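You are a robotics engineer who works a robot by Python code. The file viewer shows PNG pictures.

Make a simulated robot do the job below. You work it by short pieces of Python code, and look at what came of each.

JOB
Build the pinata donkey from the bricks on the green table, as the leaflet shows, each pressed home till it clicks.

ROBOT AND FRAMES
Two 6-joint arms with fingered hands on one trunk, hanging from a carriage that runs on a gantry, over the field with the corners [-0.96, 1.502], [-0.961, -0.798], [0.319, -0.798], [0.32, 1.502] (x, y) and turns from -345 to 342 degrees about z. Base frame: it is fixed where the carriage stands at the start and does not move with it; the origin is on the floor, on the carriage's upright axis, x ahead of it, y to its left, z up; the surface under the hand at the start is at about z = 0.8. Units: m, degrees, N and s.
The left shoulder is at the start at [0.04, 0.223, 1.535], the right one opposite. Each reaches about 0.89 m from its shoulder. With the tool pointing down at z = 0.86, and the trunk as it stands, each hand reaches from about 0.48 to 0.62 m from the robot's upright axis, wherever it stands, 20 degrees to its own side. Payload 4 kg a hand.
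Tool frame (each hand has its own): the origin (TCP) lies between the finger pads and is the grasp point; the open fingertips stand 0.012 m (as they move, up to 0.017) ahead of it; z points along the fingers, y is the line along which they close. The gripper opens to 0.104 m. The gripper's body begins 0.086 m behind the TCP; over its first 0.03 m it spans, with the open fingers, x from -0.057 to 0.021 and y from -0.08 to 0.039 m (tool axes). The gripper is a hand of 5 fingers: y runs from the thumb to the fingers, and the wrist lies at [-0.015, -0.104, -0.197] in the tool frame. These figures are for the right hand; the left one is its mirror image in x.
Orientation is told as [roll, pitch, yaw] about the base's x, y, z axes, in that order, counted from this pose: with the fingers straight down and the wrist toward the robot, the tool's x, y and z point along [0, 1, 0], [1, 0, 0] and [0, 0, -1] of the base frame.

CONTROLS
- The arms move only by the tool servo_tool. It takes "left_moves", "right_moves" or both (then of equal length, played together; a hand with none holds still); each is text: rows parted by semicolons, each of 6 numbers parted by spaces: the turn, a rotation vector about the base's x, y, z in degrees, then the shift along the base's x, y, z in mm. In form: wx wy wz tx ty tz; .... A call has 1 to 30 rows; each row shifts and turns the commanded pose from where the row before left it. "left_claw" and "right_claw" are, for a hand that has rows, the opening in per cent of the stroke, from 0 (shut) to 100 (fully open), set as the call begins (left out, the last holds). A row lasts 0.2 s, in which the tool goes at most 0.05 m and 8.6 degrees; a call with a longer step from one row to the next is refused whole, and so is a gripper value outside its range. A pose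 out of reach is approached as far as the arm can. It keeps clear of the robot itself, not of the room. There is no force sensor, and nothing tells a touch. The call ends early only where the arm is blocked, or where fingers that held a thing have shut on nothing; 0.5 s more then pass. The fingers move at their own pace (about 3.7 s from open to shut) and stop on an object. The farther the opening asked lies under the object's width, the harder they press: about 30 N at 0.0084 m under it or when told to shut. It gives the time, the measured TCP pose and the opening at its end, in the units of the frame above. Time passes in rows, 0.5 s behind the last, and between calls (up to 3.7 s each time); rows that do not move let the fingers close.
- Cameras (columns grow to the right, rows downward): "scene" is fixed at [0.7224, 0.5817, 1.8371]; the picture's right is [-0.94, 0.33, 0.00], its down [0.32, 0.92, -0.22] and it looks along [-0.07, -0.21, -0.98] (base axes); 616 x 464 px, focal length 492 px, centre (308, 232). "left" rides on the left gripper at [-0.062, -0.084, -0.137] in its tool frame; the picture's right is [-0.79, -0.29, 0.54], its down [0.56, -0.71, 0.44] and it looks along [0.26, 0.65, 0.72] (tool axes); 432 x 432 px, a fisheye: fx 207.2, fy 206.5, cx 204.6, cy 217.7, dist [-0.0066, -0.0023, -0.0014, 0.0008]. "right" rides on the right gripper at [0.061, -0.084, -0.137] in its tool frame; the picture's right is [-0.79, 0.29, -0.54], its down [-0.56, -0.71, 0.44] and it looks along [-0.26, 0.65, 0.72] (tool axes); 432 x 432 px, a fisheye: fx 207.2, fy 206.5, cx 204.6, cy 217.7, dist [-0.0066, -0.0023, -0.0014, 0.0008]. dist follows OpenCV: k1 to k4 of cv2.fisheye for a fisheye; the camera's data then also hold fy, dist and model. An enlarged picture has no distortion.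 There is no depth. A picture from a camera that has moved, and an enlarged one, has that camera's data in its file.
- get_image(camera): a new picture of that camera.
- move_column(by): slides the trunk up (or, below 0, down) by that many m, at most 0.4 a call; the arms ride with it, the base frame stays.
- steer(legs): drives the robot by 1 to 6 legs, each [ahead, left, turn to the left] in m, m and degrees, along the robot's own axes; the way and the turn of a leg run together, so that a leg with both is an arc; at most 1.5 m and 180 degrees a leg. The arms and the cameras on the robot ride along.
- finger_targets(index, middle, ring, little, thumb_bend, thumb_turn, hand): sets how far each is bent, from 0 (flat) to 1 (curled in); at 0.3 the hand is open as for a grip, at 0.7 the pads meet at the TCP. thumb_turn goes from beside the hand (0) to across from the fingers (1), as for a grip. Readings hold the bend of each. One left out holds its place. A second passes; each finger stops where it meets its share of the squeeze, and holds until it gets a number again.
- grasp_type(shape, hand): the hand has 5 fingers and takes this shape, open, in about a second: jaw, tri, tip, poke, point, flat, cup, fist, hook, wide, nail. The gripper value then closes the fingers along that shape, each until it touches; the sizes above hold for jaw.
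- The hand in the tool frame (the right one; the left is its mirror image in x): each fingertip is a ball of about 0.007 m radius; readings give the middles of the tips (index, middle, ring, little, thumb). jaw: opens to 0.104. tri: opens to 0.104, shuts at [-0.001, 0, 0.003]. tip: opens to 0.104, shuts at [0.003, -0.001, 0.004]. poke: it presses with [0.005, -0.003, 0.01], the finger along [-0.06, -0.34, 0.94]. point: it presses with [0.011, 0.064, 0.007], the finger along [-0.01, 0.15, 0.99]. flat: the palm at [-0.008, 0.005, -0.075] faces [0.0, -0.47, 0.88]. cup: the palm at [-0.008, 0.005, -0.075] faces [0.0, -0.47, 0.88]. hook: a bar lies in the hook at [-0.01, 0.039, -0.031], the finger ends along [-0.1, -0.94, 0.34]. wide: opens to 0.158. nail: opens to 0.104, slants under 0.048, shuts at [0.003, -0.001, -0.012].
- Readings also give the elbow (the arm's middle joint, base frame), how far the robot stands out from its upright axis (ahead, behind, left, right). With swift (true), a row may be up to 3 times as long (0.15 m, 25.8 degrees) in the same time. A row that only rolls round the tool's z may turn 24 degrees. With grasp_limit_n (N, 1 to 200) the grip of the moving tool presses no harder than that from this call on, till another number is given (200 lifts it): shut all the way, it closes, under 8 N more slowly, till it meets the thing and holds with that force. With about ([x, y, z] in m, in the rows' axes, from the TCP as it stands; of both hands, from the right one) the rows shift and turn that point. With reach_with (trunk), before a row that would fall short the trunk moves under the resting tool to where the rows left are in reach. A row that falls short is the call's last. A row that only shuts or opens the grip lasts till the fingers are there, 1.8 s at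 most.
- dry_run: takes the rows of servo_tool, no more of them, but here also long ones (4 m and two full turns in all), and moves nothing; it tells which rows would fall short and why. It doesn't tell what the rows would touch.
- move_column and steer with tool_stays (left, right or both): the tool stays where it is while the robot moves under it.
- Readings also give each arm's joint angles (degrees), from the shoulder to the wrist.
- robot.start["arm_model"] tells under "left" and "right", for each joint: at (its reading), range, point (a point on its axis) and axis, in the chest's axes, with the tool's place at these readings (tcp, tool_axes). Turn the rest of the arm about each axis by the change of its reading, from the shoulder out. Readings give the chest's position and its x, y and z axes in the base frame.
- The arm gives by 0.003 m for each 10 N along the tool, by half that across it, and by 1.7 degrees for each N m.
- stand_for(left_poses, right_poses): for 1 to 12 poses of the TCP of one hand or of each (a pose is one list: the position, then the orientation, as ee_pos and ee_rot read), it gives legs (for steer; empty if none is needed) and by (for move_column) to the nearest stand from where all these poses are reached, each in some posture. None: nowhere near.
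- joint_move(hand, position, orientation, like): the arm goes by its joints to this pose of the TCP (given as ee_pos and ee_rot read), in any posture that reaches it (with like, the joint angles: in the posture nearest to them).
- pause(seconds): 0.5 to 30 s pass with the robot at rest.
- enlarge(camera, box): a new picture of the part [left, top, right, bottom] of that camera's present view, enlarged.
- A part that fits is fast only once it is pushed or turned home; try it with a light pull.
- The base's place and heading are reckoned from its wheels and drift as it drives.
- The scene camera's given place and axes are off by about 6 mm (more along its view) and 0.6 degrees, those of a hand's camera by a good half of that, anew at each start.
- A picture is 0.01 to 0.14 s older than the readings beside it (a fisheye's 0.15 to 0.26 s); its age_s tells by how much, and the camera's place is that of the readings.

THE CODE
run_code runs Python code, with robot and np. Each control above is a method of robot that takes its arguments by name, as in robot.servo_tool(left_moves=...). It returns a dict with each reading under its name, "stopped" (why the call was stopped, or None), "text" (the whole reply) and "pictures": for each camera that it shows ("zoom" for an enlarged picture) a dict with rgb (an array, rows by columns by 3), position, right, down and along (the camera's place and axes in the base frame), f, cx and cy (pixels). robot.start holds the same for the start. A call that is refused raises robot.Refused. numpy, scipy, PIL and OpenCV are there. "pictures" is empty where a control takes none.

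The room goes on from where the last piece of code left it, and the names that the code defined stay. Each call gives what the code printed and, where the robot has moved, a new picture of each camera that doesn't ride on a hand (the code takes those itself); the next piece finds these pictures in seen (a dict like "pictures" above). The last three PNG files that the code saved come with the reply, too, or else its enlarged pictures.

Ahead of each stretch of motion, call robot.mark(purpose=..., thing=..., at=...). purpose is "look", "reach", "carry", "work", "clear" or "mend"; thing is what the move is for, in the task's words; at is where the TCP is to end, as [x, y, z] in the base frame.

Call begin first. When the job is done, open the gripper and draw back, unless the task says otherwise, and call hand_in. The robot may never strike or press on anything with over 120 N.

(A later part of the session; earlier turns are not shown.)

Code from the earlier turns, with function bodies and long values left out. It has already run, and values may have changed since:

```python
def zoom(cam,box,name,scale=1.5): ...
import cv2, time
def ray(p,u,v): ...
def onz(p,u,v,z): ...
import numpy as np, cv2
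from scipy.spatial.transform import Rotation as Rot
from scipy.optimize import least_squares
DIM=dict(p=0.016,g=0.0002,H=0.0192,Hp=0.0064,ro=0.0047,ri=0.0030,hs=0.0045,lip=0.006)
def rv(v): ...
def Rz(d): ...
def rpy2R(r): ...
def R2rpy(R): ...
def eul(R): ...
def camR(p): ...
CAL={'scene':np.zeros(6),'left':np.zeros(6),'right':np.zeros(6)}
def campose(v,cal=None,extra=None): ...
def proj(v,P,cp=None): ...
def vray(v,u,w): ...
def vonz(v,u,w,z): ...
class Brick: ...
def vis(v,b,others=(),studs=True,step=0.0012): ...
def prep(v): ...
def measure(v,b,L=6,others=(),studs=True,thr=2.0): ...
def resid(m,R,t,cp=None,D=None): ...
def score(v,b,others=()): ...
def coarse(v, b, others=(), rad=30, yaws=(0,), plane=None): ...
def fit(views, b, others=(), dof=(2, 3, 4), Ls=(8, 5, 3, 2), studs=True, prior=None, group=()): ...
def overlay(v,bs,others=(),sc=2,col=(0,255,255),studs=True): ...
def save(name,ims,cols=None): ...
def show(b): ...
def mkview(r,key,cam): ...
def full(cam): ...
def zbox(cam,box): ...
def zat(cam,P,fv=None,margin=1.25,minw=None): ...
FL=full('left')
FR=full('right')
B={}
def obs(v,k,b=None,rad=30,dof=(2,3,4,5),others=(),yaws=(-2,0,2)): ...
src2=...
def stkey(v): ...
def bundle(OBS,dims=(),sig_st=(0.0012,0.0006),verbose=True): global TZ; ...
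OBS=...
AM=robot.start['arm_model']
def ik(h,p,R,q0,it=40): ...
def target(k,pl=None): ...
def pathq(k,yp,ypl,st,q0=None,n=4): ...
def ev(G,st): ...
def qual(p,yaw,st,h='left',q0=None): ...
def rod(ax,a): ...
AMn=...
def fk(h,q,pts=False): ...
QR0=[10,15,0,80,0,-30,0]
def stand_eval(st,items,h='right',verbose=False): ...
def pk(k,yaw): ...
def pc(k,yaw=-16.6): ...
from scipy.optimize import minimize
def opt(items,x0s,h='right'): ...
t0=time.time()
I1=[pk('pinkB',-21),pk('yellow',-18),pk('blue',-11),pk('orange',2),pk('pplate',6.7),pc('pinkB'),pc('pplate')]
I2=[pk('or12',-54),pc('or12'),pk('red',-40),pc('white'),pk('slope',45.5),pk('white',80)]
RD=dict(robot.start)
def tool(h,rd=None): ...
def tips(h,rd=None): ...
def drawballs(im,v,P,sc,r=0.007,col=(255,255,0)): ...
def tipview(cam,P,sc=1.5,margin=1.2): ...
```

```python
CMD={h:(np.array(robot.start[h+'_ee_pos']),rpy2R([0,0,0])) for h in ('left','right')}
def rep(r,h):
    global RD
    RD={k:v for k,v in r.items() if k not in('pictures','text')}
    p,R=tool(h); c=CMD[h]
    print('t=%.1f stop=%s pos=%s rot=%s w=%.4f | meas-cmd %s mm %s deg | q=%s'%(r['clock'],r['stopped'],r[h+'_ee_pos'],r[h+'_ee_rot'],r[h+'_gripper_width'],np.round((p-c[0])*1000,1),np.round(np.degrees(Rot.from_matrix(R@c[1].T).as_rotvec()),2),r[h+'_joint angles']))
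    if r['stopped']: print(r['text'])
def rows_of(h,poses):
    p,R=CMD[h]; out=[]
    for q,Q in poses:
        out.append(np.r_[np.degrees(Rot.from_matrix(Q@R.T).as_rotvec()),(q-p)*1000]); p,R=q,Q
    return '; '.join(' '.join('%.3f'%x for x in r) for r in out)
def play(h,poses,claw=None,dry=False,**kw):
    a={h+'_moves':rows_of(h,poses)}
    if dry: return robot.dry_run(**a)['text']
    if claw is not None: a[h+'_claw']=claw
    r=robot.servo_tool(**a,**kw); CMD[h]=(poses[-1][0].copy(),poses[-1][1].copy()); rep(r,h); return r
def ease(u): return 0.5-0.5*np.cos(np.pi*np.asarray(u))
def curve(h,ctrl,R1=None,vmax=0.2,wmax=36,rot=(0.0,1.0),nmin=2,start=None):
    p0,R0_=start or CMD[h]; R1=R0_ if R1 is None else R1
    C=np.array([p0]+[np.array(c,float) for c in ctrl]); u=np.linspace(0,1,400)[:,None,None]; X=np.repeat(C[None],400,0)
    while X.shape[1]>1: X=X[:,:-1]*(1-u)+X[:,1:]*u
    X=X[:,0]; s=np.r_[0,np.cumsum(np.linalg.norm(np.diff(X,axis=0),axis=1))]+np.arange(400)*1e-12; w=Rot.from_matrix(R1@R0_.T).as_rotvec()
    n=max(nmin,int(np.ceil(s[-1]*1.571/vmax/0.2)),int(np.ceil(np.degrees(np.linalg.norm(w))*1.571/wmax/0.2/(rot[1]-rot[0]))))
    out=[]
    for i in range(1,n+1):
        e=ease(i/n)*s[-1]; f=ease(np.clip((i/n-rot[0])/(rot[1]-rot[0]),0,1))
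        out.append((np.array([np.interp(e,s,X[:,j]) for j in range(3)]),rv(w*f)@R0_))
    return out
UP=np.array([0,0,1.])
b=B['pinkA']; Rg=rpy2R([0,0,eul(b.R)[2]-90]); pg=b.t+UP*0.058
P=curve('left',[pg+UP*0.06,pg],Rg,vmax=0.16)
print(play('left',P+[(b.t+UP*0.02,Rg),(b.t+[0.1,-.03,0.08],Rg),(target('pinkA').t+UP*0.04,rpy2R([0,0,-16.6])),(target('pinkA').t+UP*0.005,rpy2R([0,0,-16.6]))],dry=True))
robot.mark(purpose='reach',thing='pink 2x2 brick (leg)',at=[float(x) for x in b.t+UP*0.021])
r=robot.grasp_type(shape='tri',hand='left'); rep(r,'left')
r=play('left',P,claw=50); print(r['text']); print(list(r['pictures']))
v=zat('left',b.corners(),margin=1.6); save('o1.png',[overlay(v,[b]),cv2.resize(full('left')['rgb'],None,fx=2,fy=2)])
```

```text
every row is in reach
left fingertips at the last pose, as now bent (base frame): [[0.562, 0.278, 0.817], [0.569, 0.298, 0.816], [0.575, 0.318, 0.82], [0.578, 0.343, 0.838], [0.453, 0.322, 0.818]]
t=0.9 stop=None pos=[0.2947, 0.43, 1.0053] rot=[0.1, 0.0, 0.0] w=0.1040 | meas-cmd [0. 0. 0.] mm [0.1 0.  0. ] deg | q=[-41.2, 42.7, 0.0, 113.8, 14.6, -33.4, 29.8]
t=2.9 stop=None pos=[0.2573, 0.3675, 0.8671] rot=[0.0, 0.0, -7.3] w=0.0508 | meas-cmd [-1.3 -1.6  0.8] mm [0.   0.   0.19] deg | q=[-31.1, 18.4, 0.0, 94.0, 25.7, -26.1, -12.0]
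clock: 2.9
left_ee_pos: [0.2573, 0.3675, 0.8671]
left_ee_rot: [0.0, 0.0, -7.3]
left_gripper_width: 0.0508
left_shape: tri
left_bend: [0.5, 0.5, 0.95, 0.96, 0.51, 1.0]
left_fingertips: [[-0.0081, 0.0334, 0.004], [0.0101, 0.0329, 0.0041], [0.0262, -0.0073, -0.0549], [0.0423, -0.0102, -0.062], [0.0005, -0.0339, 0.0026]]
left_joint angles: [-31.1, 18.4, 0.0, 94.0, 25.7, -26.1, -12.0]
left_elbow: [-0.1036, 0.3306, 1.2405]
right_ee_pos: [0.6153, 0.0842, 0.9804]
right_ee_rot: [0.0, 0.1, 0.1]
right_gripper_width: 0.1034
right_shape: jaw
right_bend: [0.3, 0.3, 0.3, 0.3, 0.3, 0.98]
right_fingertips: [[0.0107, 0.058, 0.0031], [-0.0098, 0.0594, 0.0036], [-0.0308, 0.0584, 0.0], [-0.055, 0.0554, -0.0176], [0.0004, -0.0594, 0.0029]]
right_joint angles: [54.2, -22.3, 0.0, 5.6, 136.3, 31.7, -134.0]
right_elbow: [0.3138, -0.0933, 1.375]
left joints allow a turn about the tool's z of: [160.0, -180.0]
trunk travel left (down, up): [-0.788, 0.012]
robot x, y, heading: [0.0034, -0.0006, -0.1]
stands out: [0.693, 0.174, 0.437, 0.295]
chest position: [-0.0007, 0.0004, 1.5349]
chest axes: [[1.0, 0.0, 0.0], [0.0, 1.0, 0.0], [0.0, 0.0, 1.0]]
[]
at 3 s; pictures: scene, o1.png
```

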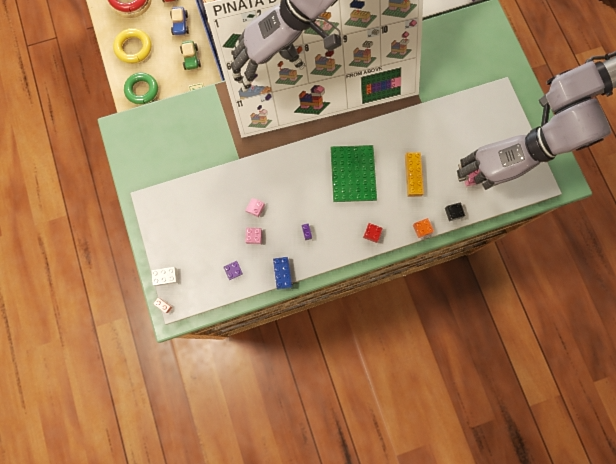

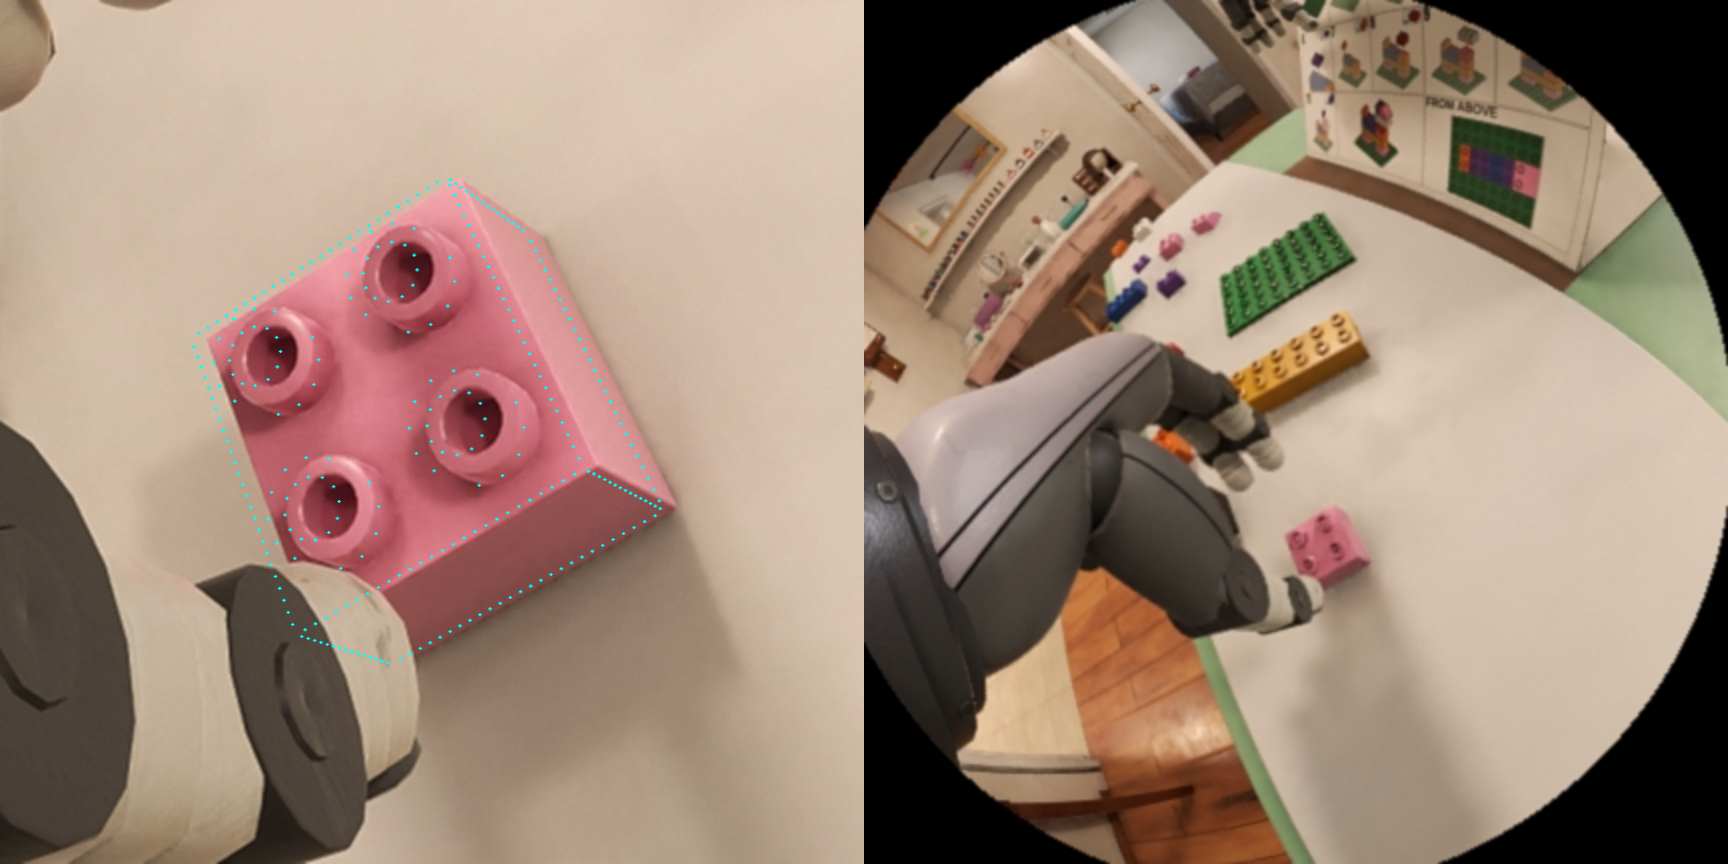

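```python
MR=np.array([[-0.7881,0.2897,-0.5431],[-0.5593,-0.7054,0.4354],[-0.2570,0.6470,0.7179]]).T
u_,s_,vt_=np.linalg.svd(MR); MR=u_@vt_
MOUNT={'right':(MR,np.array([0.0615,-0.084,-0.137])),'left':(np.diag([-1,1,1])@MR@np.diag([-1,1,1]),np.array([-0.0615,-0.084,-0.137]))}
def vtool(v,world=True):
    M,m=MOUNT[v['cam']]
    if world:
        R,t=campose(v); c=CAL[v['cam']]; Rn=R@rv(c[:3]).T; t=t-Rn@c[3:]
    else: Rn,t=v['Rn'],v['position']
    R=Rn@M.T; return t-R@m,R
for vv in (FL,v,FR):
    p,R=vtool(vv,False); print(p*1000,R2rpy(R))
print(CMD['left'][0]*1000,R2rpy(CMD['left'][1]))
def handmask(v,rd=None,h=None):
    # rough capsules round thumb, index and middle finger
    rd=rd or RD; h=h or v['cam']; p,R=vtool(v) if h==v['cam'] else TW[h]; T=np.array(rd[h+'_fingertips']); sg=1 if h=='right' else -1
    H,W=v['rgb'].shape[:2]; Rc,C=campose(v); yy,xx=np.mgrid[0:H:2,0:W:2]; D=np.stack([(xx-v['cx'])/v['f'],(yy-v['cy'])/v['f'],np.ones_like(xx,float)],-1)@Rc.T@R; D/=np.linalg.norm(D,axis=2)[...,None]; C=(C-p)@R
    m=np.zeros(xx.shape,bool)
    ch=[[(T[4]+[0,-.001,0],.0078),(T[4]+[0,-.004,-.014],.0095),(np.array([0,T[4][1]*0.55-.022,-.042]),.013),(np.array([0,-.03,-.08]),.022)]]
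    for i in (0,1): ch.append([(T[i],.0072),(T[i]+[0,.005,-.014],.009),(np.array([T[i][0]*1.2,T[i][1]*.5+.028,-.035]),.011),(np.array([T[i][0]*1.2,.027,-.068]),.013)])
    for c in ch:
        for (a,ra),(b_,rb) in zip(c[:-1],c[1:]):
            for u in np.linspace(0,1,6):
                q=a+(b_-a)*u-C; L=np.linalg.norm(q); m|=D@q/L>np.sqrt(1-((ra+(rb-ra)*u)/L)**2)
    v['mask']=cv2.resize(m.astype(np.uint8),(W,H),interpolation=cv2.INTER_NEAREST)>0; return v
fv=full('left'); ims=[]
for k in ('pinkA','plate','yellow','purp12','pinkB','slope'):
    vv=handmask(zat('left',B[k].corners(),fv)); m,c,o=obs(vv,k,rad=16,others=list(B.values())); print(k,c,o,show(m['b'])); OBS.append((m,k)); ims.append(overlay(vv,[m['b']],sc=1))
bundle(OBS,dims=('g','H','Hp','ro','ri','hs','lip'),sig_st=(0.0005,0.0002)); print({k:round(v*1000,2) for k,v in DIM.items()})
save('o1.png',ims,3); save('o2.png',overlay(OBS[-6][0]['v'],[B['pinkA']],sc=2.5))
```

```text
[ 294.2703  431.2165 1004.8444] [-0.0416  0.0075  0.0109]
[258.6129 367.9265 866.9557] [ 0.0714 -0.0538 -7.3343]
[616.4265  84.221  981.9518] [-0.0405 -0.0056  0.0122]
[258.551  369.0684 866.2526] [ 0.      0.     -7.4919]
pinkA (np.float64(4.2099197319175), 0, array([9, 0])) [('left', 273, 0.21)] pinkA t=[259.01 368.5  805.62] rpy=[ 0.    0.   82.59]
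plate (np.float64(2.8500324543874704), 0, array([5, 2])) [('left', 1485, 0.22)] plate t=[501.07 273.76 805.54] rpy=[ 0.    0.   73.24]
yellow (np.float64(3.787578236244098), 0, array([6, 3])) [('left', 522, 0.17)] yellow t=[377.58 321.07 805.52] rpy=[ 0.    0.   72.14]
purp12 (np.float64(3.6547933361575313), 2, array([7, 2])) [('left', 188, 0.11)] purp12 t=[642.57 367.29 805.21] rpy=[ 0.    0.   -4.88]
pinkB (np.float64(3.2417325086017765), 2, array([4, 4])) [('left', 258, 0.24)] pinkB t=[751.22 339.09 805.48] rpy=[ 0.   0.  69.2]
slope (np.float64(3.661004559482181), 2, array([5, 2])) [('left', 203, 0.24)] slope t=[736.28 278.98 803.38] rpy=[  0.     0.   -44.33]
scene [-0.01  0.34 -0.64] [ 3.6  3.1 -3.9] +- [0.06 0.06 0.16] [2.1 2.5 2.8]
left [-0.21 -0.02  0.33] [ 2.9 -2.  -2.5] +- [0.09 0.07 0.12] [2.  1.8 2.6]
right [ 0.39 -0.12  0.05] [-0.4  1.4 -0.9] +- [0.09 0.09 0.12] [2.1 2.3 2.6]
TZ 0.8078019070959589 0.002810500369555373
black t=[322.87 428.1  807.8 ] rpy=[ 0.    0.   86.17] [1.8 1.8]
blue t=[716.56 435.81 807.8 ] rpy=[ 0.    0.   79.11] [1.9 2.4]
or12 t=[970.54 421.14 807.8 ] rpy=[ 0.    0.   35.95] [1.9 3. ]
orange t=[401.3  439.79 807.8 ] rpy=[ 0.    0.   92.45] [1.8 1.9]
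pinkA t=[256.67 367.42 807.8 ] rpy=[ 0.    0.   82.85] [1.9 1.7]
pinkB t=[750.15 340.44 807.8 ] rpy=[ 0.    0.   69.31] [1.9 2.5]
plate t=[499.42 273.82 807.8 ] rpy=[ 0.    0.   73.52] [1.9 2. ]
pplate t=[813.62 396.14 807.8 ] rpy=[ 0.    0.   96.83] [1.9 2.6]
purp12 t=[640.2  368.15 807.8 ] rpy=[ 0.    0.   -4.36] [1.9 2.2]
red t=[507.51 415.06 807.8 ] rpy=[ 0.    0.   50.21] [1.9 2. ]
slope t=[728.79 280.55 807.8 ] rpy=[  0.     0.   -44.37] [2.  2.4]
white t=[951.31 364.31 807.8 ] rpy=[ 0.    0.   -9.87] [1.9 2.9]
yellow t=[375.45 320.64 807.8 ] rpy=[ 0.   0.  72.4] [1.9 1.8]
left [0.1673 0.3175 1.0038] [-0.   -0.05  0.06] [-0.1  0.1  0.8]
left [0.2103 0.3698 1.1419] [-0.    0.06 -0.06] [ 0.1 -0.1 -0.8]
right [0.5324 0.1458 1.1189] [ 0. -0.  0.] [-0. -0. -0.]
[('l', 'plate', 0.29), ('l', 'yellow', 0.21), ('l', 'pinkA', 0.35), ('l', 'black', 0.23), ('l', 'orange', 0.19), ('l', 'red', 0.22), ('l', 'purp12', 0.2), ('l', 'blue', 0.19), ('l', 'pinkB', 0.28), ('l', 'slope', 0.22), ('l', 'pplate', 0.3), ('l', 'white', 0.54), ('l', 'or12', 0.39), ('r', 'purp12', 0.17), ('r', 'blue', 0.15), ('r', 'pinkB', 0.13), ('r', 'slope', 0.22), ('r', 'pplate', 0.1), ('r', 'white', 0.25), ('r', 'or12', 0.14), ('r', 'plate', 0.21), ('s', 'plate', 0.23), ('s', 'yellow', 0.26), ('s', 'black', 0.19), ('s', 'orange', 0.24), ('s', 'red', 0.17), ('s', 'purp12', 0.26), ('s', 'blue', 0.38), ('s', 'pinkB', 0.23), ('s', 'slope', 0.15), ('s', 'pplate', 0.41), ('s', 'white', 0.15), ('s', 'or12', 0.25), ('l', 'pinkA', 0.27), ('l', 'plate', 0.26), ('l', 'yellow', 0.18), ('l', 'purp12', 0.15), ('l', 'pinkB', 0.25), ('l', 'slope', 0.32)]
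{'p': 16.0, 'g': np.float64(0.57), 'H': np.float64(18.98), 'Hp': np.float64(6.15), 'ro': np.float64(4.63), 'ri': np.float64(2.85), 'hs': np.float64(4.28), 'lip': np.float64(6.98)}
at 3 s; pictures: o1.png, o2.png
```

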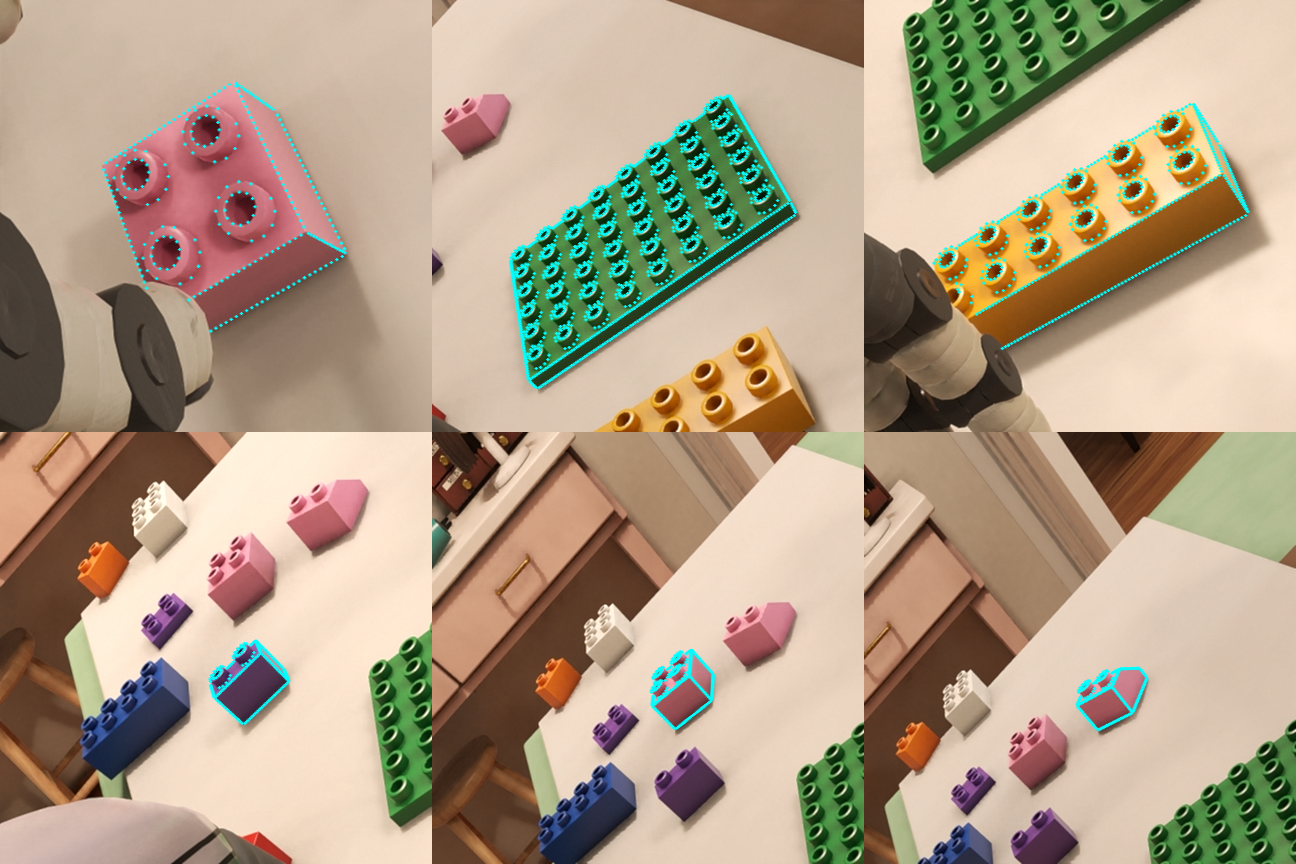

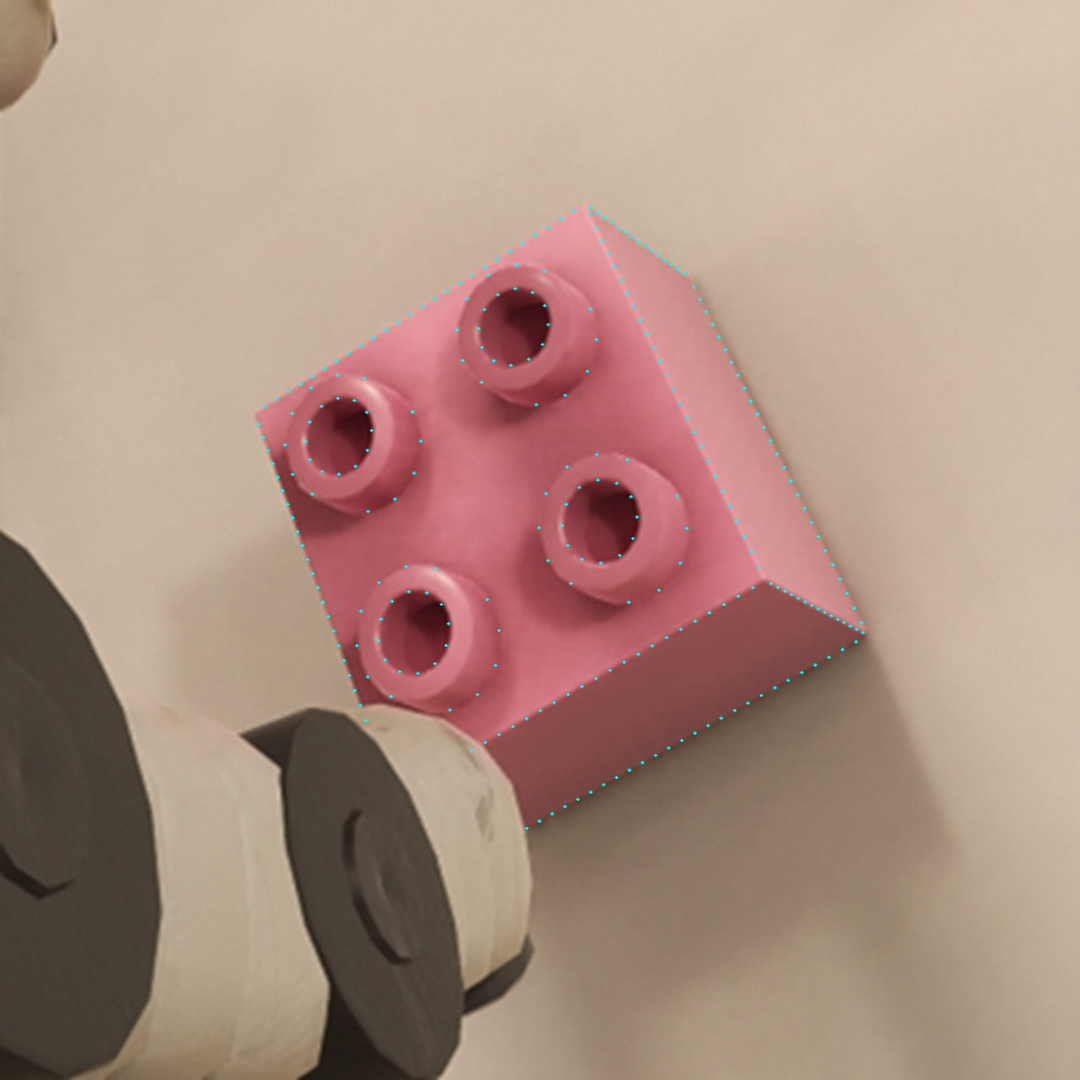

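```python
def tocmd(h,v,pw,Rw):
    # commanded pose that takes the tool from its pose seen in view v to the world pose (pw,Rw)
    p,R=vtool(v); pc_,Rc=v.get('cmd') or CMD[h]; Q=Rz(eul(Rc@R.T)[2])
    return pc_+Q@(pw-p), Q@(Rw@R.T)@Q.T@Rc
def hold(h,claw,n=1,**kw): return play(h,[CMD[h]]*n,claw=claw,**kw)
def intool(v,b):
    p,R=vtool(v); return R.T@(b.t-p),R.T@b.R
b=B['pinkA']; v=OBS[-6][0]['v']; print(vtool(v)[0],CMD['left'][0])
pg,Rg=tocmd('left',v,b.t+UP*0.017,rpy2R([0,0,eul(b.R)[2]-90])); print(pg,R2rpy(Rg))
r=play('left',curve('left',[pg+UP*0.015,pg],Rg,vmax=0.07))
v0=handmask(zat('left',b.corners(),margin=1.7))
r=hold('left',18); print(r['left_fingertips'],r['left_bend'])
v1=handmask(zat('left',b.corners(),margin=1.7))
ims=[]
for vv in (v0,v1):
    bb=b.copy(); coarse(vv,bb,rad=14,yaws=(-3,0,3)); print(fit([vv],bb,dof=range(6),Ls=(5,3,2)),show(bb),intool(vv,bb)[0]*1000); ims.append(overlay(vv,[bb]))
p,R=vtool(v1); drawballs(ims[1],v1,np.array(RD['left_fingertips'])@R.T+p,2)
save('o1.png',ims)
```

```text
[0.2586 0.3681 0.8679] [0.2586 0.3691 0.8663]
[0.2566 0.3684 0.8232] [-0.0757  0.1083 -7.3641]
t=4.3 stop=None pos=[0.2559, 0.3696, 0.8253] rot=[0.0, 0.0, -7.3] w=0.0507 | meas-cmd [-0.7  1.2  2.1] mm [ 0.06 -0.12  0.06] deg | q=[-26.3, 16.3, 0.0, 83.7, 32.6, -21.7, -21.9]
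t=5.8 stop=None pos=[0.2557, 0.3696, 0.8255] rot=[0.2, 0.1, -7.3] w=0.0219 | meas-cmd [-0.9  1.2  2.3] mm [ 0.27 -0.04  0.06] deg | q=[-26.4, 16.3, 0.0, 83.7, 32.5, -21.7, -21.8]
[[-0.0067, 0.019, 0.0045], [0.0105, 0.0204, 0.0046], [0.0259, -0.0073, -0.0612], [0.0421, -0.0096, -0.0666], [0.0019, -0.0212, 0.0025]] [0.6, 0.6, 0.99, 1.0, 0.6, 1.0]
[('left', 255, 0.26)] pinkA t=[257.62 367.21 806.93] rpy=[-0.09  0.15 82.9 ] [-2.451   0.7521 16.204 ]
[('left', 153, 0.2)] pinkA t=[255.14 368.43 809.56] rpy=[ 0.34  0.31 81.61] [-1.4911 -1.7914 13.7469]
at 6 s; pictures: scene, o1.png
```

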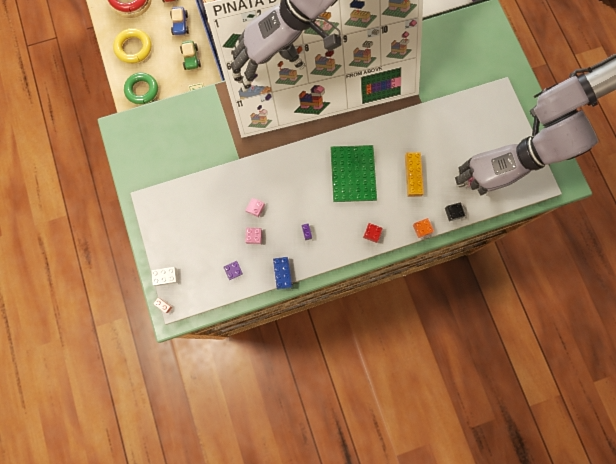

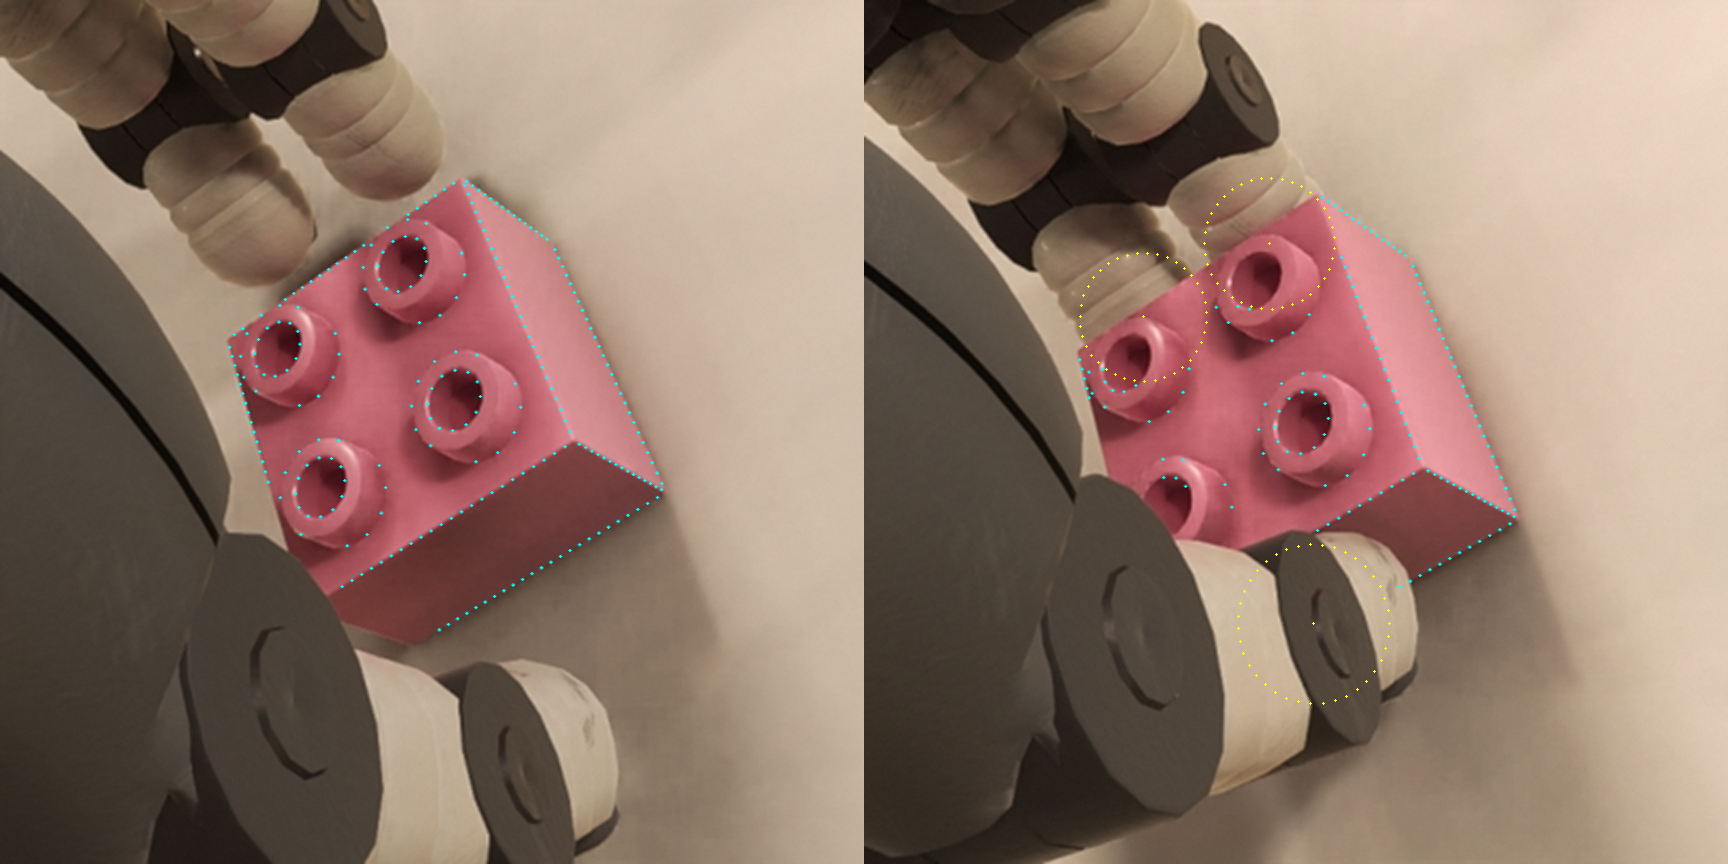

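```python
v1=handmask(zat('left',b.corners(),margin=1.7)); print(v1['position'],v0['position'])
bb=b.copy(); coarse(v1,bb,rad=20,yaws=(-3,0,3)); print(fit([v1],bb,dof=range(6),Ls=(5,3,2,2)),show(bb),intool(v1,bb)[0]*1000)
def locate(h,names,fv=None,world=None,rad=20,Ls=(4,2.5,2),others=None,margin=1.25):
    # camera pose of this station from bricks whose place is known
    world=world or B; fv=fv or full(h); ms=[]; others=list(world.values())+list(others or [])
    e0=EX0(h,fv); fv['extra']=e0
    for k in names:
        vv=zat(h,world[k].corners(),fv,margin); vv['extra']=e0; handmask(vv); bq=world[k].copy()
        if len(vis(vv,bq,others)[0])<40: continue
        coarse(vv,bq,others,rad=rad); fit([vv],bq,others,dof=(2,3,4,5),Ls=(5,3),prior=[.01,.01,.1,.05,.05,.003]); ms.append((measure(vv,bq,2,others),k))
    e=e0.copy()
    for L in Ls:
        f=lambda x:np.concatenate([resid(m,world[k].R,world[k].t,campose(m['v'],None,x))*m['w']*min(1,np.sqrt(500/len(m['w']))) for m,k in ms]+[np.repeat((x-e0)/np.array([.003]*3+[.003]*3)/5,25)])
        e=least_squares(f,e,loss='soft_l1' if L==Ls[0] else 'cauchy',f_scale=0.5,x_scale=[.001]*3+[.0003]*3).x
        for m,k in ms: m['v']['extra']=e
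        ms=[(measure(m['v'],world[k],L,others),k) for m,k in ms]
    print('locate',np.round(np.degrees(e[:3]),2),np.round(e[3:]*1000,2),[(k,len(m['w']),round(float(np.median(abs(resid(m,world[k].R,world[k].t)))),2)) for m,k in ms])
    fv['extra']=e; return fv,[m['v'] for m,k in ms]
def EX0(h,v): return np.zeros(6)
fv,vs=locate('left',['plate','yellow','purp12','pinkB'])
v1['extra']=fv['extra']; coarse(v1,bb,rad=20); print(fit([v1],bb,dof=range(6),Ls=(5,3,2,2)),show(bb),intool(v1,bb)[0]*1000)
print('tool world',vtool(v1)[0],R2rpy(vtool(v1)[1]),'cmd',CMD['left'][0])
vs_=zat('scene',b.corners()); 
save('o1.png',[overlay(v1,[bb]),overlay(vs_,[bb])])
```

```text
[0.166  0.3193 0.9603] [0.166  0.3194 0.9601]
[('left', 153, 0.2)] pinkA t=[255.14 368.42 809.57] rpy=[ 0.36  0.3  81.61] [-1.4944 -1.8    13.7303]
locate [-0.04  0.   -0.11] [-0.82  0.46 -1.64] [('plate', 1414, 0.29), ('yellow', 545, 0.22), ('purp12', 189, 0.22), ('pinkB', 254, 0.29)]
[('left', 153, 0.19)] pinkA t=[254.42 368.62 807.88] rpy=[ 0.34  0.34 81.51] [-1.4913 -1.7952 13.7384]
tool world [0.2564 0.3699 0.8216] [-0.0383 -0.0061 -7.3736] cmd [0.2566 0.3684 0.8232]
at 6 s; pictures: none, as the robot has not moved
```

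```python
LOOSE={stkey(OBS[-1][0]['v'])}
src2=src2.replace("pw[o2:o3]=np.tile([1/sig_st[0]**2]*3+[1/sig_st[1]**2]*3,len(sts))","pw[o2:o3]=np.concatenate([np.array([1/sig_st[0]**2]*3+[1/sig_st[1]**2]*3)*(1e-3 if s in LOOSE else 1) for s in sts])"); exec(src2)
for vv,k in zip(vs,['plate','yellow','purp12','pinkB']): OBS.append((measure(vv,B[k].copy(),2,list(B.values())),k))
bundle(OBS,dims=('g','H','Hp','ro','ri','hs','lip'),sig_st=(0.0005,0.0003)); print({k:round(v*1000,2) for k,v in DIM.items()})
v1['extra']=vs[0]['extra']; coarse(v1,bb,rad=20); print(fit([v1],bb,dof=range(6),Ls=(5,3,2,2)),show(bb),intool(v1,bb)[0]*1000)
print('tool world',vtool(v1)[0],R2rpy(vtool(v1)[1]),'cmd',CMD['left'][0])
p,R=vtool(v1); T=np.array(RD['left_fingertips'])@R.T+p; print(T)
save('o1.png',[drawballs(overlay(v1,[bb]),v1,T,2),drawballs(overlay(vs_,[bb]),vs_,T,2)])
```

```text
scene [-0.05  0.3  -0.73] [ 4.   1.4 -3.3] +- [0.05 0.06 0.17] [2.4 2.5 2.8]
left [-0.22  0.01  0.3 ] [ 4.2 -2.6 -2.1] +- [0.1  0.08 0.13] [2.2 2.  2.8]
right [ 0.44 -0.15 -0.01] [ 0.5  1.2 -0.8] +- [0.1  0.1  0.13] [2.2 2.3 2.8]
TZ 0.8087067958318552 0.002821879570808035
black t=[323.24 426.69 808.71] rpy=[ 0.    0.   86.27] [2.1 2. ]
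blue t=[716.36 435.03 808.71] rpy=[ 0.   0.  79.2] [2.2 2.5]
or12 t=[970.1  420.8  808.71] rpy=[ 0.    0.   36.03] [2.2 3. ]
orange t=[401.51 438.49 808.71] rpy=[ 0.    0.   92.55] [2.1 2. ]
pinkA t=[257.2  366.05 808.71] rpy=[ 0.    0.   82.93] [2.1 2. ]
pinkB t=[750.06 339.87 808.71] rpy=[ 0.    0.   69.39] [2.2 2.5]
plate t=[499.82 272.95 808.71] rpy=[ 0.    0.   73.62] [2.2 2.1]
pplate t=[813.39 395.58 808.71] rpy=[ 0.    0.   96.93] [2.2 2.7]
purp12 t=[640.22 367.35 808.71] rpy=[ 0.    0.   -4.26] [2.2 2.3]
red t=[507.61 413.97 808.71] rpy=[ 0.   0.  50.3] [2.1 2.1]
slope t=[728.84 280.03 808.71] rpy=[  0.     0.   -44.27] [2.2 2.5]
white t=[950.97 364.02 808.71] rpy=[ 0.    0.   -9.77] [2.2 3. ]
yellow t=[375.94 319.49 808.71] rpy=[ 0.    0.   72.51] [2.2 2. ]
left [0.166  0.3193 0.9603] [ 0.   -0.01 -0.02] [-0.3  0.1 -0.1]
left [0.1673 0.3175 1.0038] [ 0.03 -0.05  0.14] [ 0.4 -0.2  2.6]
left [0.2103 0.3698 1.1419] [-0.    0.01  0.02] [ 0.3 -0.1  0.1]
right [0.5324 0.1458 1.1189] [ 0. -0.  0.] [-0. -0.  0.]
[('l', 'plate', 0.26), ('l', 'yellow', 0.22), ('l', 'pinkA', 0.36), ('l', 'black', 0.21), ('l', 'orange', 0.18), ('l', 'red', 0.19), ('l', 'purp12', 0.21), ('l', 'blue', 0.19), ('l', 'pinkB', 0.28), ('l', 'slope', 0.24), ('l', 'pplate', 0.31), ('l', 'white', 0.53), ('l', 'or12', 0.39), ('r', 'purp12', 0.17), ('r', 'blue', 0.16), ('r', 'pinkB', 0.14), ('r', 'slope', 0.22), ('r', 'pplate', 0.11), ('r', 'white', 0.24), ('r', 'or12', 0.15), ('r', 'plate', 0.18), ('s', 'plate', 0.18), ('s', 'yellow', 0.25), ('s', 'black', 0.18), ('s', 'orange', 0.24), ('s', 'red', 0.18), ('s', 'purp12', 0.24), ('s', 'blue', 0.38), ('s', 'pinkB', 0.24), ('s', 'slope', 0.15), ('s', 'pplate', 0.4), ('s', 'white', 0.16), ('s', 'or12', 0.25), ('l', 'pinkA', 0.19), ('l', 'plate', 0.24), ('l',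 'yellow', 0.17), ('l', 'purp12', 0.13), ('l', 'pinkB', 0.25), ('l', 'slope', 0.3), ('l', 'plate', 0.27), ('l', 'yellow', 0.21), ('l', 'purp12', 0.19), ('l', 'pinkB', 0.27)]
{'p': 16.0, 'g': np.float64(0.62), 'H': np.float64(18.99), 'Hp': np.float64(6.17), 'ro': np.float64(4.61), 'ri': np.float64(2.84), 'hs': np.float64(4.3), 'lip': np.float64(7.03)}
[('left', 153, 0.21)] pinkA t=[254.94 367.17 808.83] rpy=[ 0.32  0.31 81.61] [-2.8441 -1.5886 14.3977]
tool world [0.2569 0.3698 0.8232] [ 0.0018 -0.0125 -7.2829] cmd [0.2566 0.3684 0.8232]
[[0.2749 0.3607 0.8187]
 [0.2784 0.3776 0.8186]
 [0.2529 0.3964 0.8844]
 [0.2527 0.4128 0.8898]
 [0.2361 0.3744 0.8207]]
at 6 s; pictures: none, as the robot has not moved
```

```python
def sethandeye(h,t_mm,views=()):
    old=CAL[h][3:].copy(); CAL[h][3:]=np.array(t_mm)/1000
    for v in views:
        e=v['extra'].copy(); e[3:]+=v['Rn']@(old-CAL[h][3:]); v['extra']=e
sethandeye('left',[1.6,-2.4,-0.5],[v1])
EXS={'left':v1['extra'].copy(),'right':np.zeros(6)}
def EX0(h,v): return EXS[h].copy()
print(intool(v1,bb)[0]*1000, EXS)
HELD=intool(v1,bb)
def toolfor(tb,held,dz=0.0):
    Rw=tb.R@held[1].T; return tb.t+UP*dz-Rw@held[0],Rw
def settle(P,n=2): return P+[P[-1]]*n
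tb=target('pinkA'); ph,Rh=tocmd('left',v1,*toolfor(tb,HELD,0.011)); print(ph,R2rpy(Rh))
robot.mark(purpose='carry',thing='pink 2x2 brick (leg)',at=[float(x) for x in ph-UP*0.011])
r=play('left',settle(curve('left',[CMD['left'][0]+UP*0.09,ph+UP*0.07,ph],Rh,vmax=0.18,rot=(0.15,0.9))))
print(r['left_fingertips'])
fv,vs=locate('left',['plate','pinkB','slope']); EXS['left']=fv['extra']
def heldview(h,k,fv,margin=1.7,others=(),rad=16):
    p,R=vtool(fv); b=B[k].copy(); b.t=p+R@HELD[0]; b.R=R@HELD[1]
    v=zat(h,b.corners(),fv,margin); v['extra']=fv['extra']; handmask(v); coarse(v,b,others,rad=rad,yaws=(-2,0,2)); o=fit([v],b,others,dof=range(6),Ls=(5,3,2,2))
    t,Rr=intool(v,b); print(o,show(b),'in tool',np.round(t*1000,2),'moved',np.round((t-HELD[0])*1000,2),np.round(np.degrees(Rot.from_matrix(Rr@HELD[1].T).as_rotvec()),2))
    return v,b
def err(b,tb):
    d=B['plate'].R.T@(b.t-tb.t)*1000; a=np.degrees(B['plate'].R.T@Rot.from_matrix(b.R@tb.R.T).as_rotvec()); print('  off seat (plate axes) mm',np.round(d,2),'deg',np.round(a,2)); return d,a
v,bh=heldview('left','pinkA',fv); err(bh,tb)
vr=zat('right',bh.corners(),margin=2); vsn=zat('scene',bh.corners())
save('o1.png',[overlay(v,[bh,B['plate']]),overlay(vs[0],[bh,B['plate']])]); save('o2.png',[overlay(vr,[bh]),overlay(vsn,[bh,B['plate']])])
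```

```text
[-0.305   0.0333 14.1965] {'left': array([ 0.    , -0.0002, -0.0003, -0.0022, -0.0022, -0.0003]), 'right': array([0., 0., 0., 0., 0., 0.])}
[0.5104 0.3045 0.8405] [  0.2321  -0.2171 -15.3509]
t=9.5 stop=None pos=[0.5138, 0.3073, 0.8476] rot=[0.4, -0.3, -15.4] w=0.0206 | meas-cmd [3.4 2.8 7.1] mm [ 0.14 -0.12 -0.05] deg | q=[15.0, 7.0, 0.0, 51.8, 29.1, -33.3, -34.9]
[[-0.0062, 0.0111, 0.0018], [0.0097, 0.0148, 0.0026], [0.0269, -0.0048, -0.0648], [0.0431, -0.0062, -0.0694], [0.0003, -0.0176, 0.0019]]
locate [-0.01  0.06  0.06] [-1.06 -0.7   0.51] [('plate', 1367, 0.28), ('pinkB', 21, 1.08), ('slope', 187, 0.24)]
[('left', 88, 0.6)] pinkA t=[515.96 306.08 831.22] rpy=[ 1.14 -0.82 71.41] in tool [ 0.19  3.26 14.8 ] moved [0.5  3.22 0.6 ] [0.98 0.9  2.11]
  off seat (plate axes) mm [ 4.34 -6.14 16.11] deg [ 1.13 -0.84 -2.2 ]
at 9 s; pictures: scene, o1.png
```

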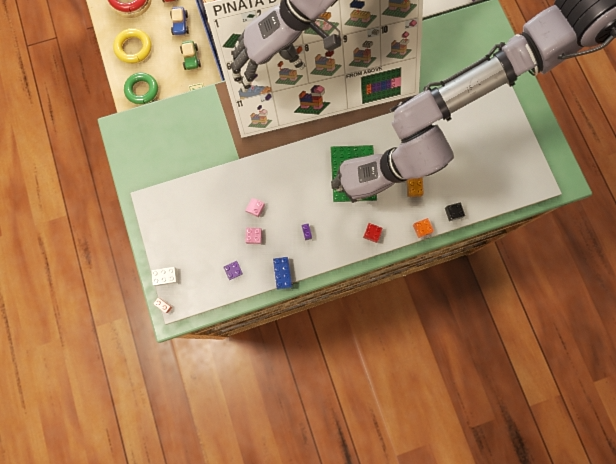

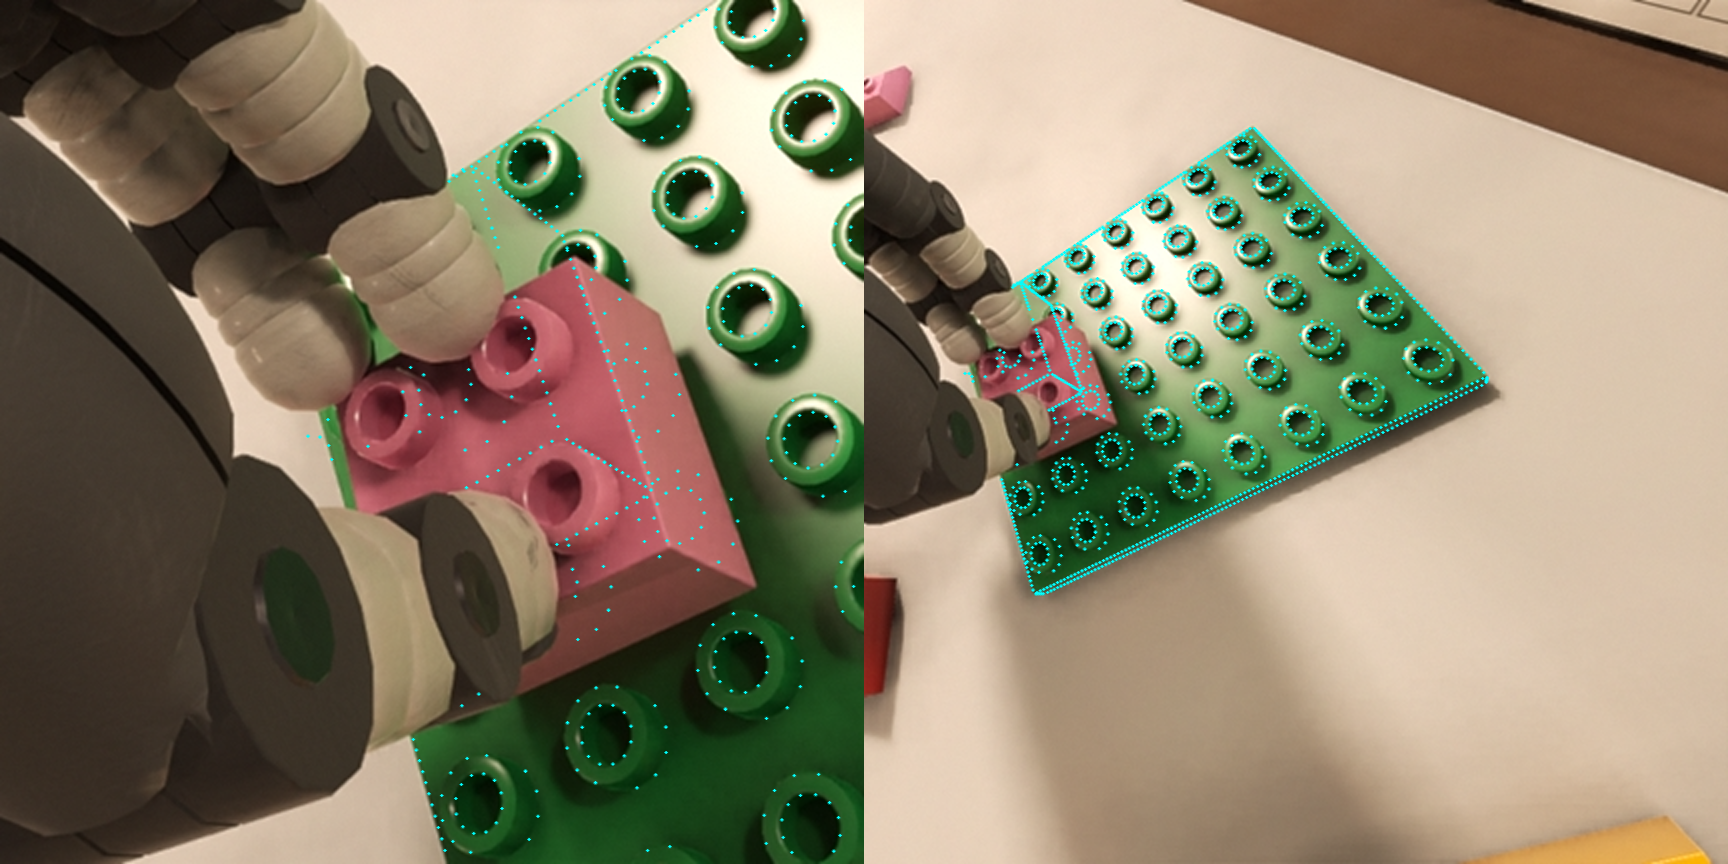

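```python
def frompts(v,b,loc,uv):
    loc=np.array(loc,float)*np.array(b.size()); R0_=b.R.copy(); t0=b.t.copy()
    s=least_squares(lambda x:np.r_[(proj(v,loc@(rv(x[:3])@R0_).T+t0+x[3:])-np.array(uv)).ravel(),x[:3]],np.zeros(6),x_scale=[.1]*3+[.003]*3)
    b.R=rv(s.x[:3])@R0_; b.t=t0+s.x[3:]; return np.round(s.fun,1)
bh=tb.copy()
print(frompts(v,bh,[(-1,-1,1),(-1,-1,0),(-1,1,1),(-1,1,0)],np.array([(574,259),(662,313),(668,547),(757,587)])/2))
print(fit([v],bh,dof=range(6),Ls=(4,3,2,2)),show(bh),intool(v,bh)[0]*1000); err(bh,tb)
p,R=vtool(v); T=np.array(RD['left_fingertips'])@R.T+p; print('tips in brick',(T-bh.t)@bh.R*1000); print(RD['left_bend'])
pl=B['plate'].copy(); vp=zat('scene',pl.corners()); print(fit([vp],pl,Ls=(4,2,2)),show(pl),show(B['plate']))
save('o1.png',[overlay(v,[bh,B['plate']]),overlay(vp,[bh,B['plate']])]); save('o2.png',[overlay(vr,[bh])])
```

```text
[ 0.2 -0.3 -0.2  0.4 -0.2  0.3  0.2 -0.3 -0.   0.  -0.1]
[('left', 190, 0.23)] pinkA t=[507.51 305.58 819.83] rpy=[-0.37  1.39 68.88] [-2.587  -4.7912 26.1474]
  off seat (plate axes) mm [1.47 1.82 4.72] deg [-0.31  1.41 -4.73]
tips in brick [[ -2.7172 -16.2513  24.2259]
 [ 13.4896 -18.3415  23.8932]
 [ 26.6642   2.6608  91.7761]
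 [ 42.5015   5.6576  96.8515]
 [  0.8812  12.9547  24.3257]]
[0.69, 0.65, 1.0, 1.0, 0.61, 1.0]
[('scene', 1242, 0.29)] plate t=[499.86 272.96 808.71] rpy=[ 0.    0.   73.64] plate t=[499.82 272.95 808.71] rpy=[ 0.    0.   73.62]
at 9 s; pictures: o2.png
```

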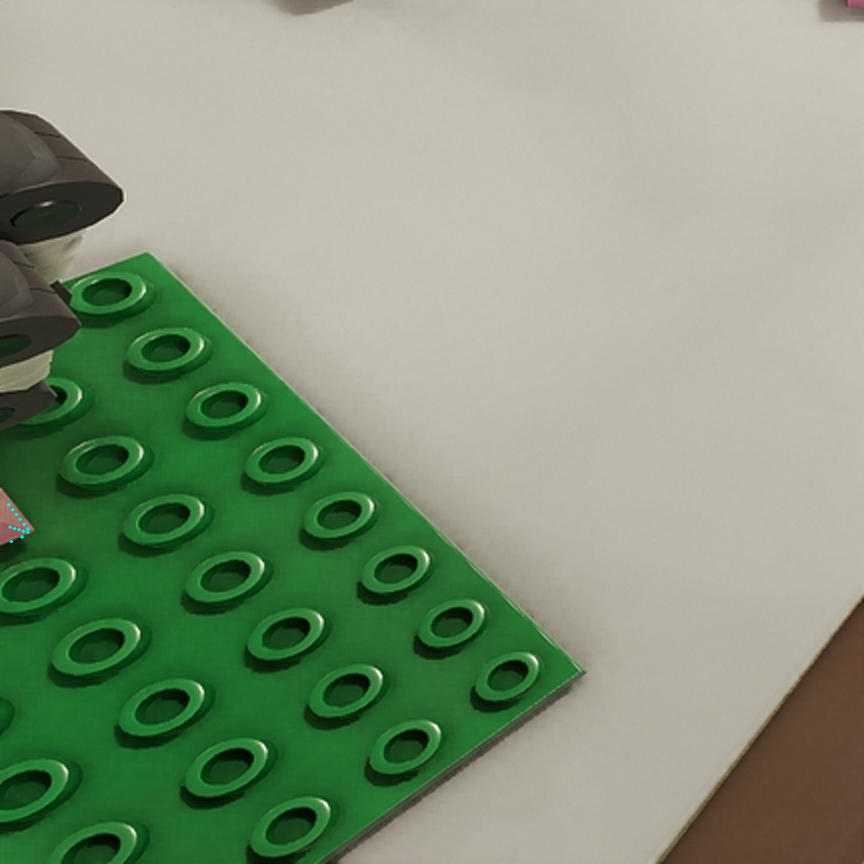

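```python
def onx(v,u,w,x):
    p,R=vtool(v); o,d=vray(v,u,w); o=R.T@(o-p); d=R.T@d; return np.round((o+d*(x-o[0])/d[0])*1000,1)
for nm,vv,pts in (('open',v0,[(510,765,-.007),(288,693,-.0095)]),('grip',v1,[(468,634,-.007),(281,638,-.0095),(377,75,-.015)]),('now',v,[(475,590,-.007),(298,615,-.0095),(410,127,-.015)])):
    print(nm,[onx(vv,a/2,b_/2,x) for a,b_,x in pts])
print(RD['left_gripper_width'])
yb=B['yellow'].copy(); vy=zat('scene',yb.corners()); print(fit([vy],yb,Ls=(3,2)),show(yb),show(B['yellow']))
vr2=zbox('right',[0,180,110,290]); 
save('o1.png',[overlay(v,[bh]),overlay(vr2,[bh])]); save('o2.png',overlay(vp,[bh]))
```

```text
open [array([ -7. , -40.1, -16.1]), array([ -9.5, -41. , -48.1])]
grip [array([ -7. , -29.3, -15.6]), array([ -9.5, -37.2, -47.3]), array([-15. ,  30.4,  -9. ])]
now [array([ -7. , -26.2, -15.5]), array([ -9.5, -36.2, -47. ]), array([-15. ,  20.6, -11.6])]
0.0206
[('scene', 323, 0.28)] yellow t=[375.92 319.45 808.71] rpy=[ 0.    0.   72.38] yellow t=[375.94 319.49 808.71] rpy=[ 0.    0.   72.51]
at 9 s; pictures: o1.png, o2.png
```

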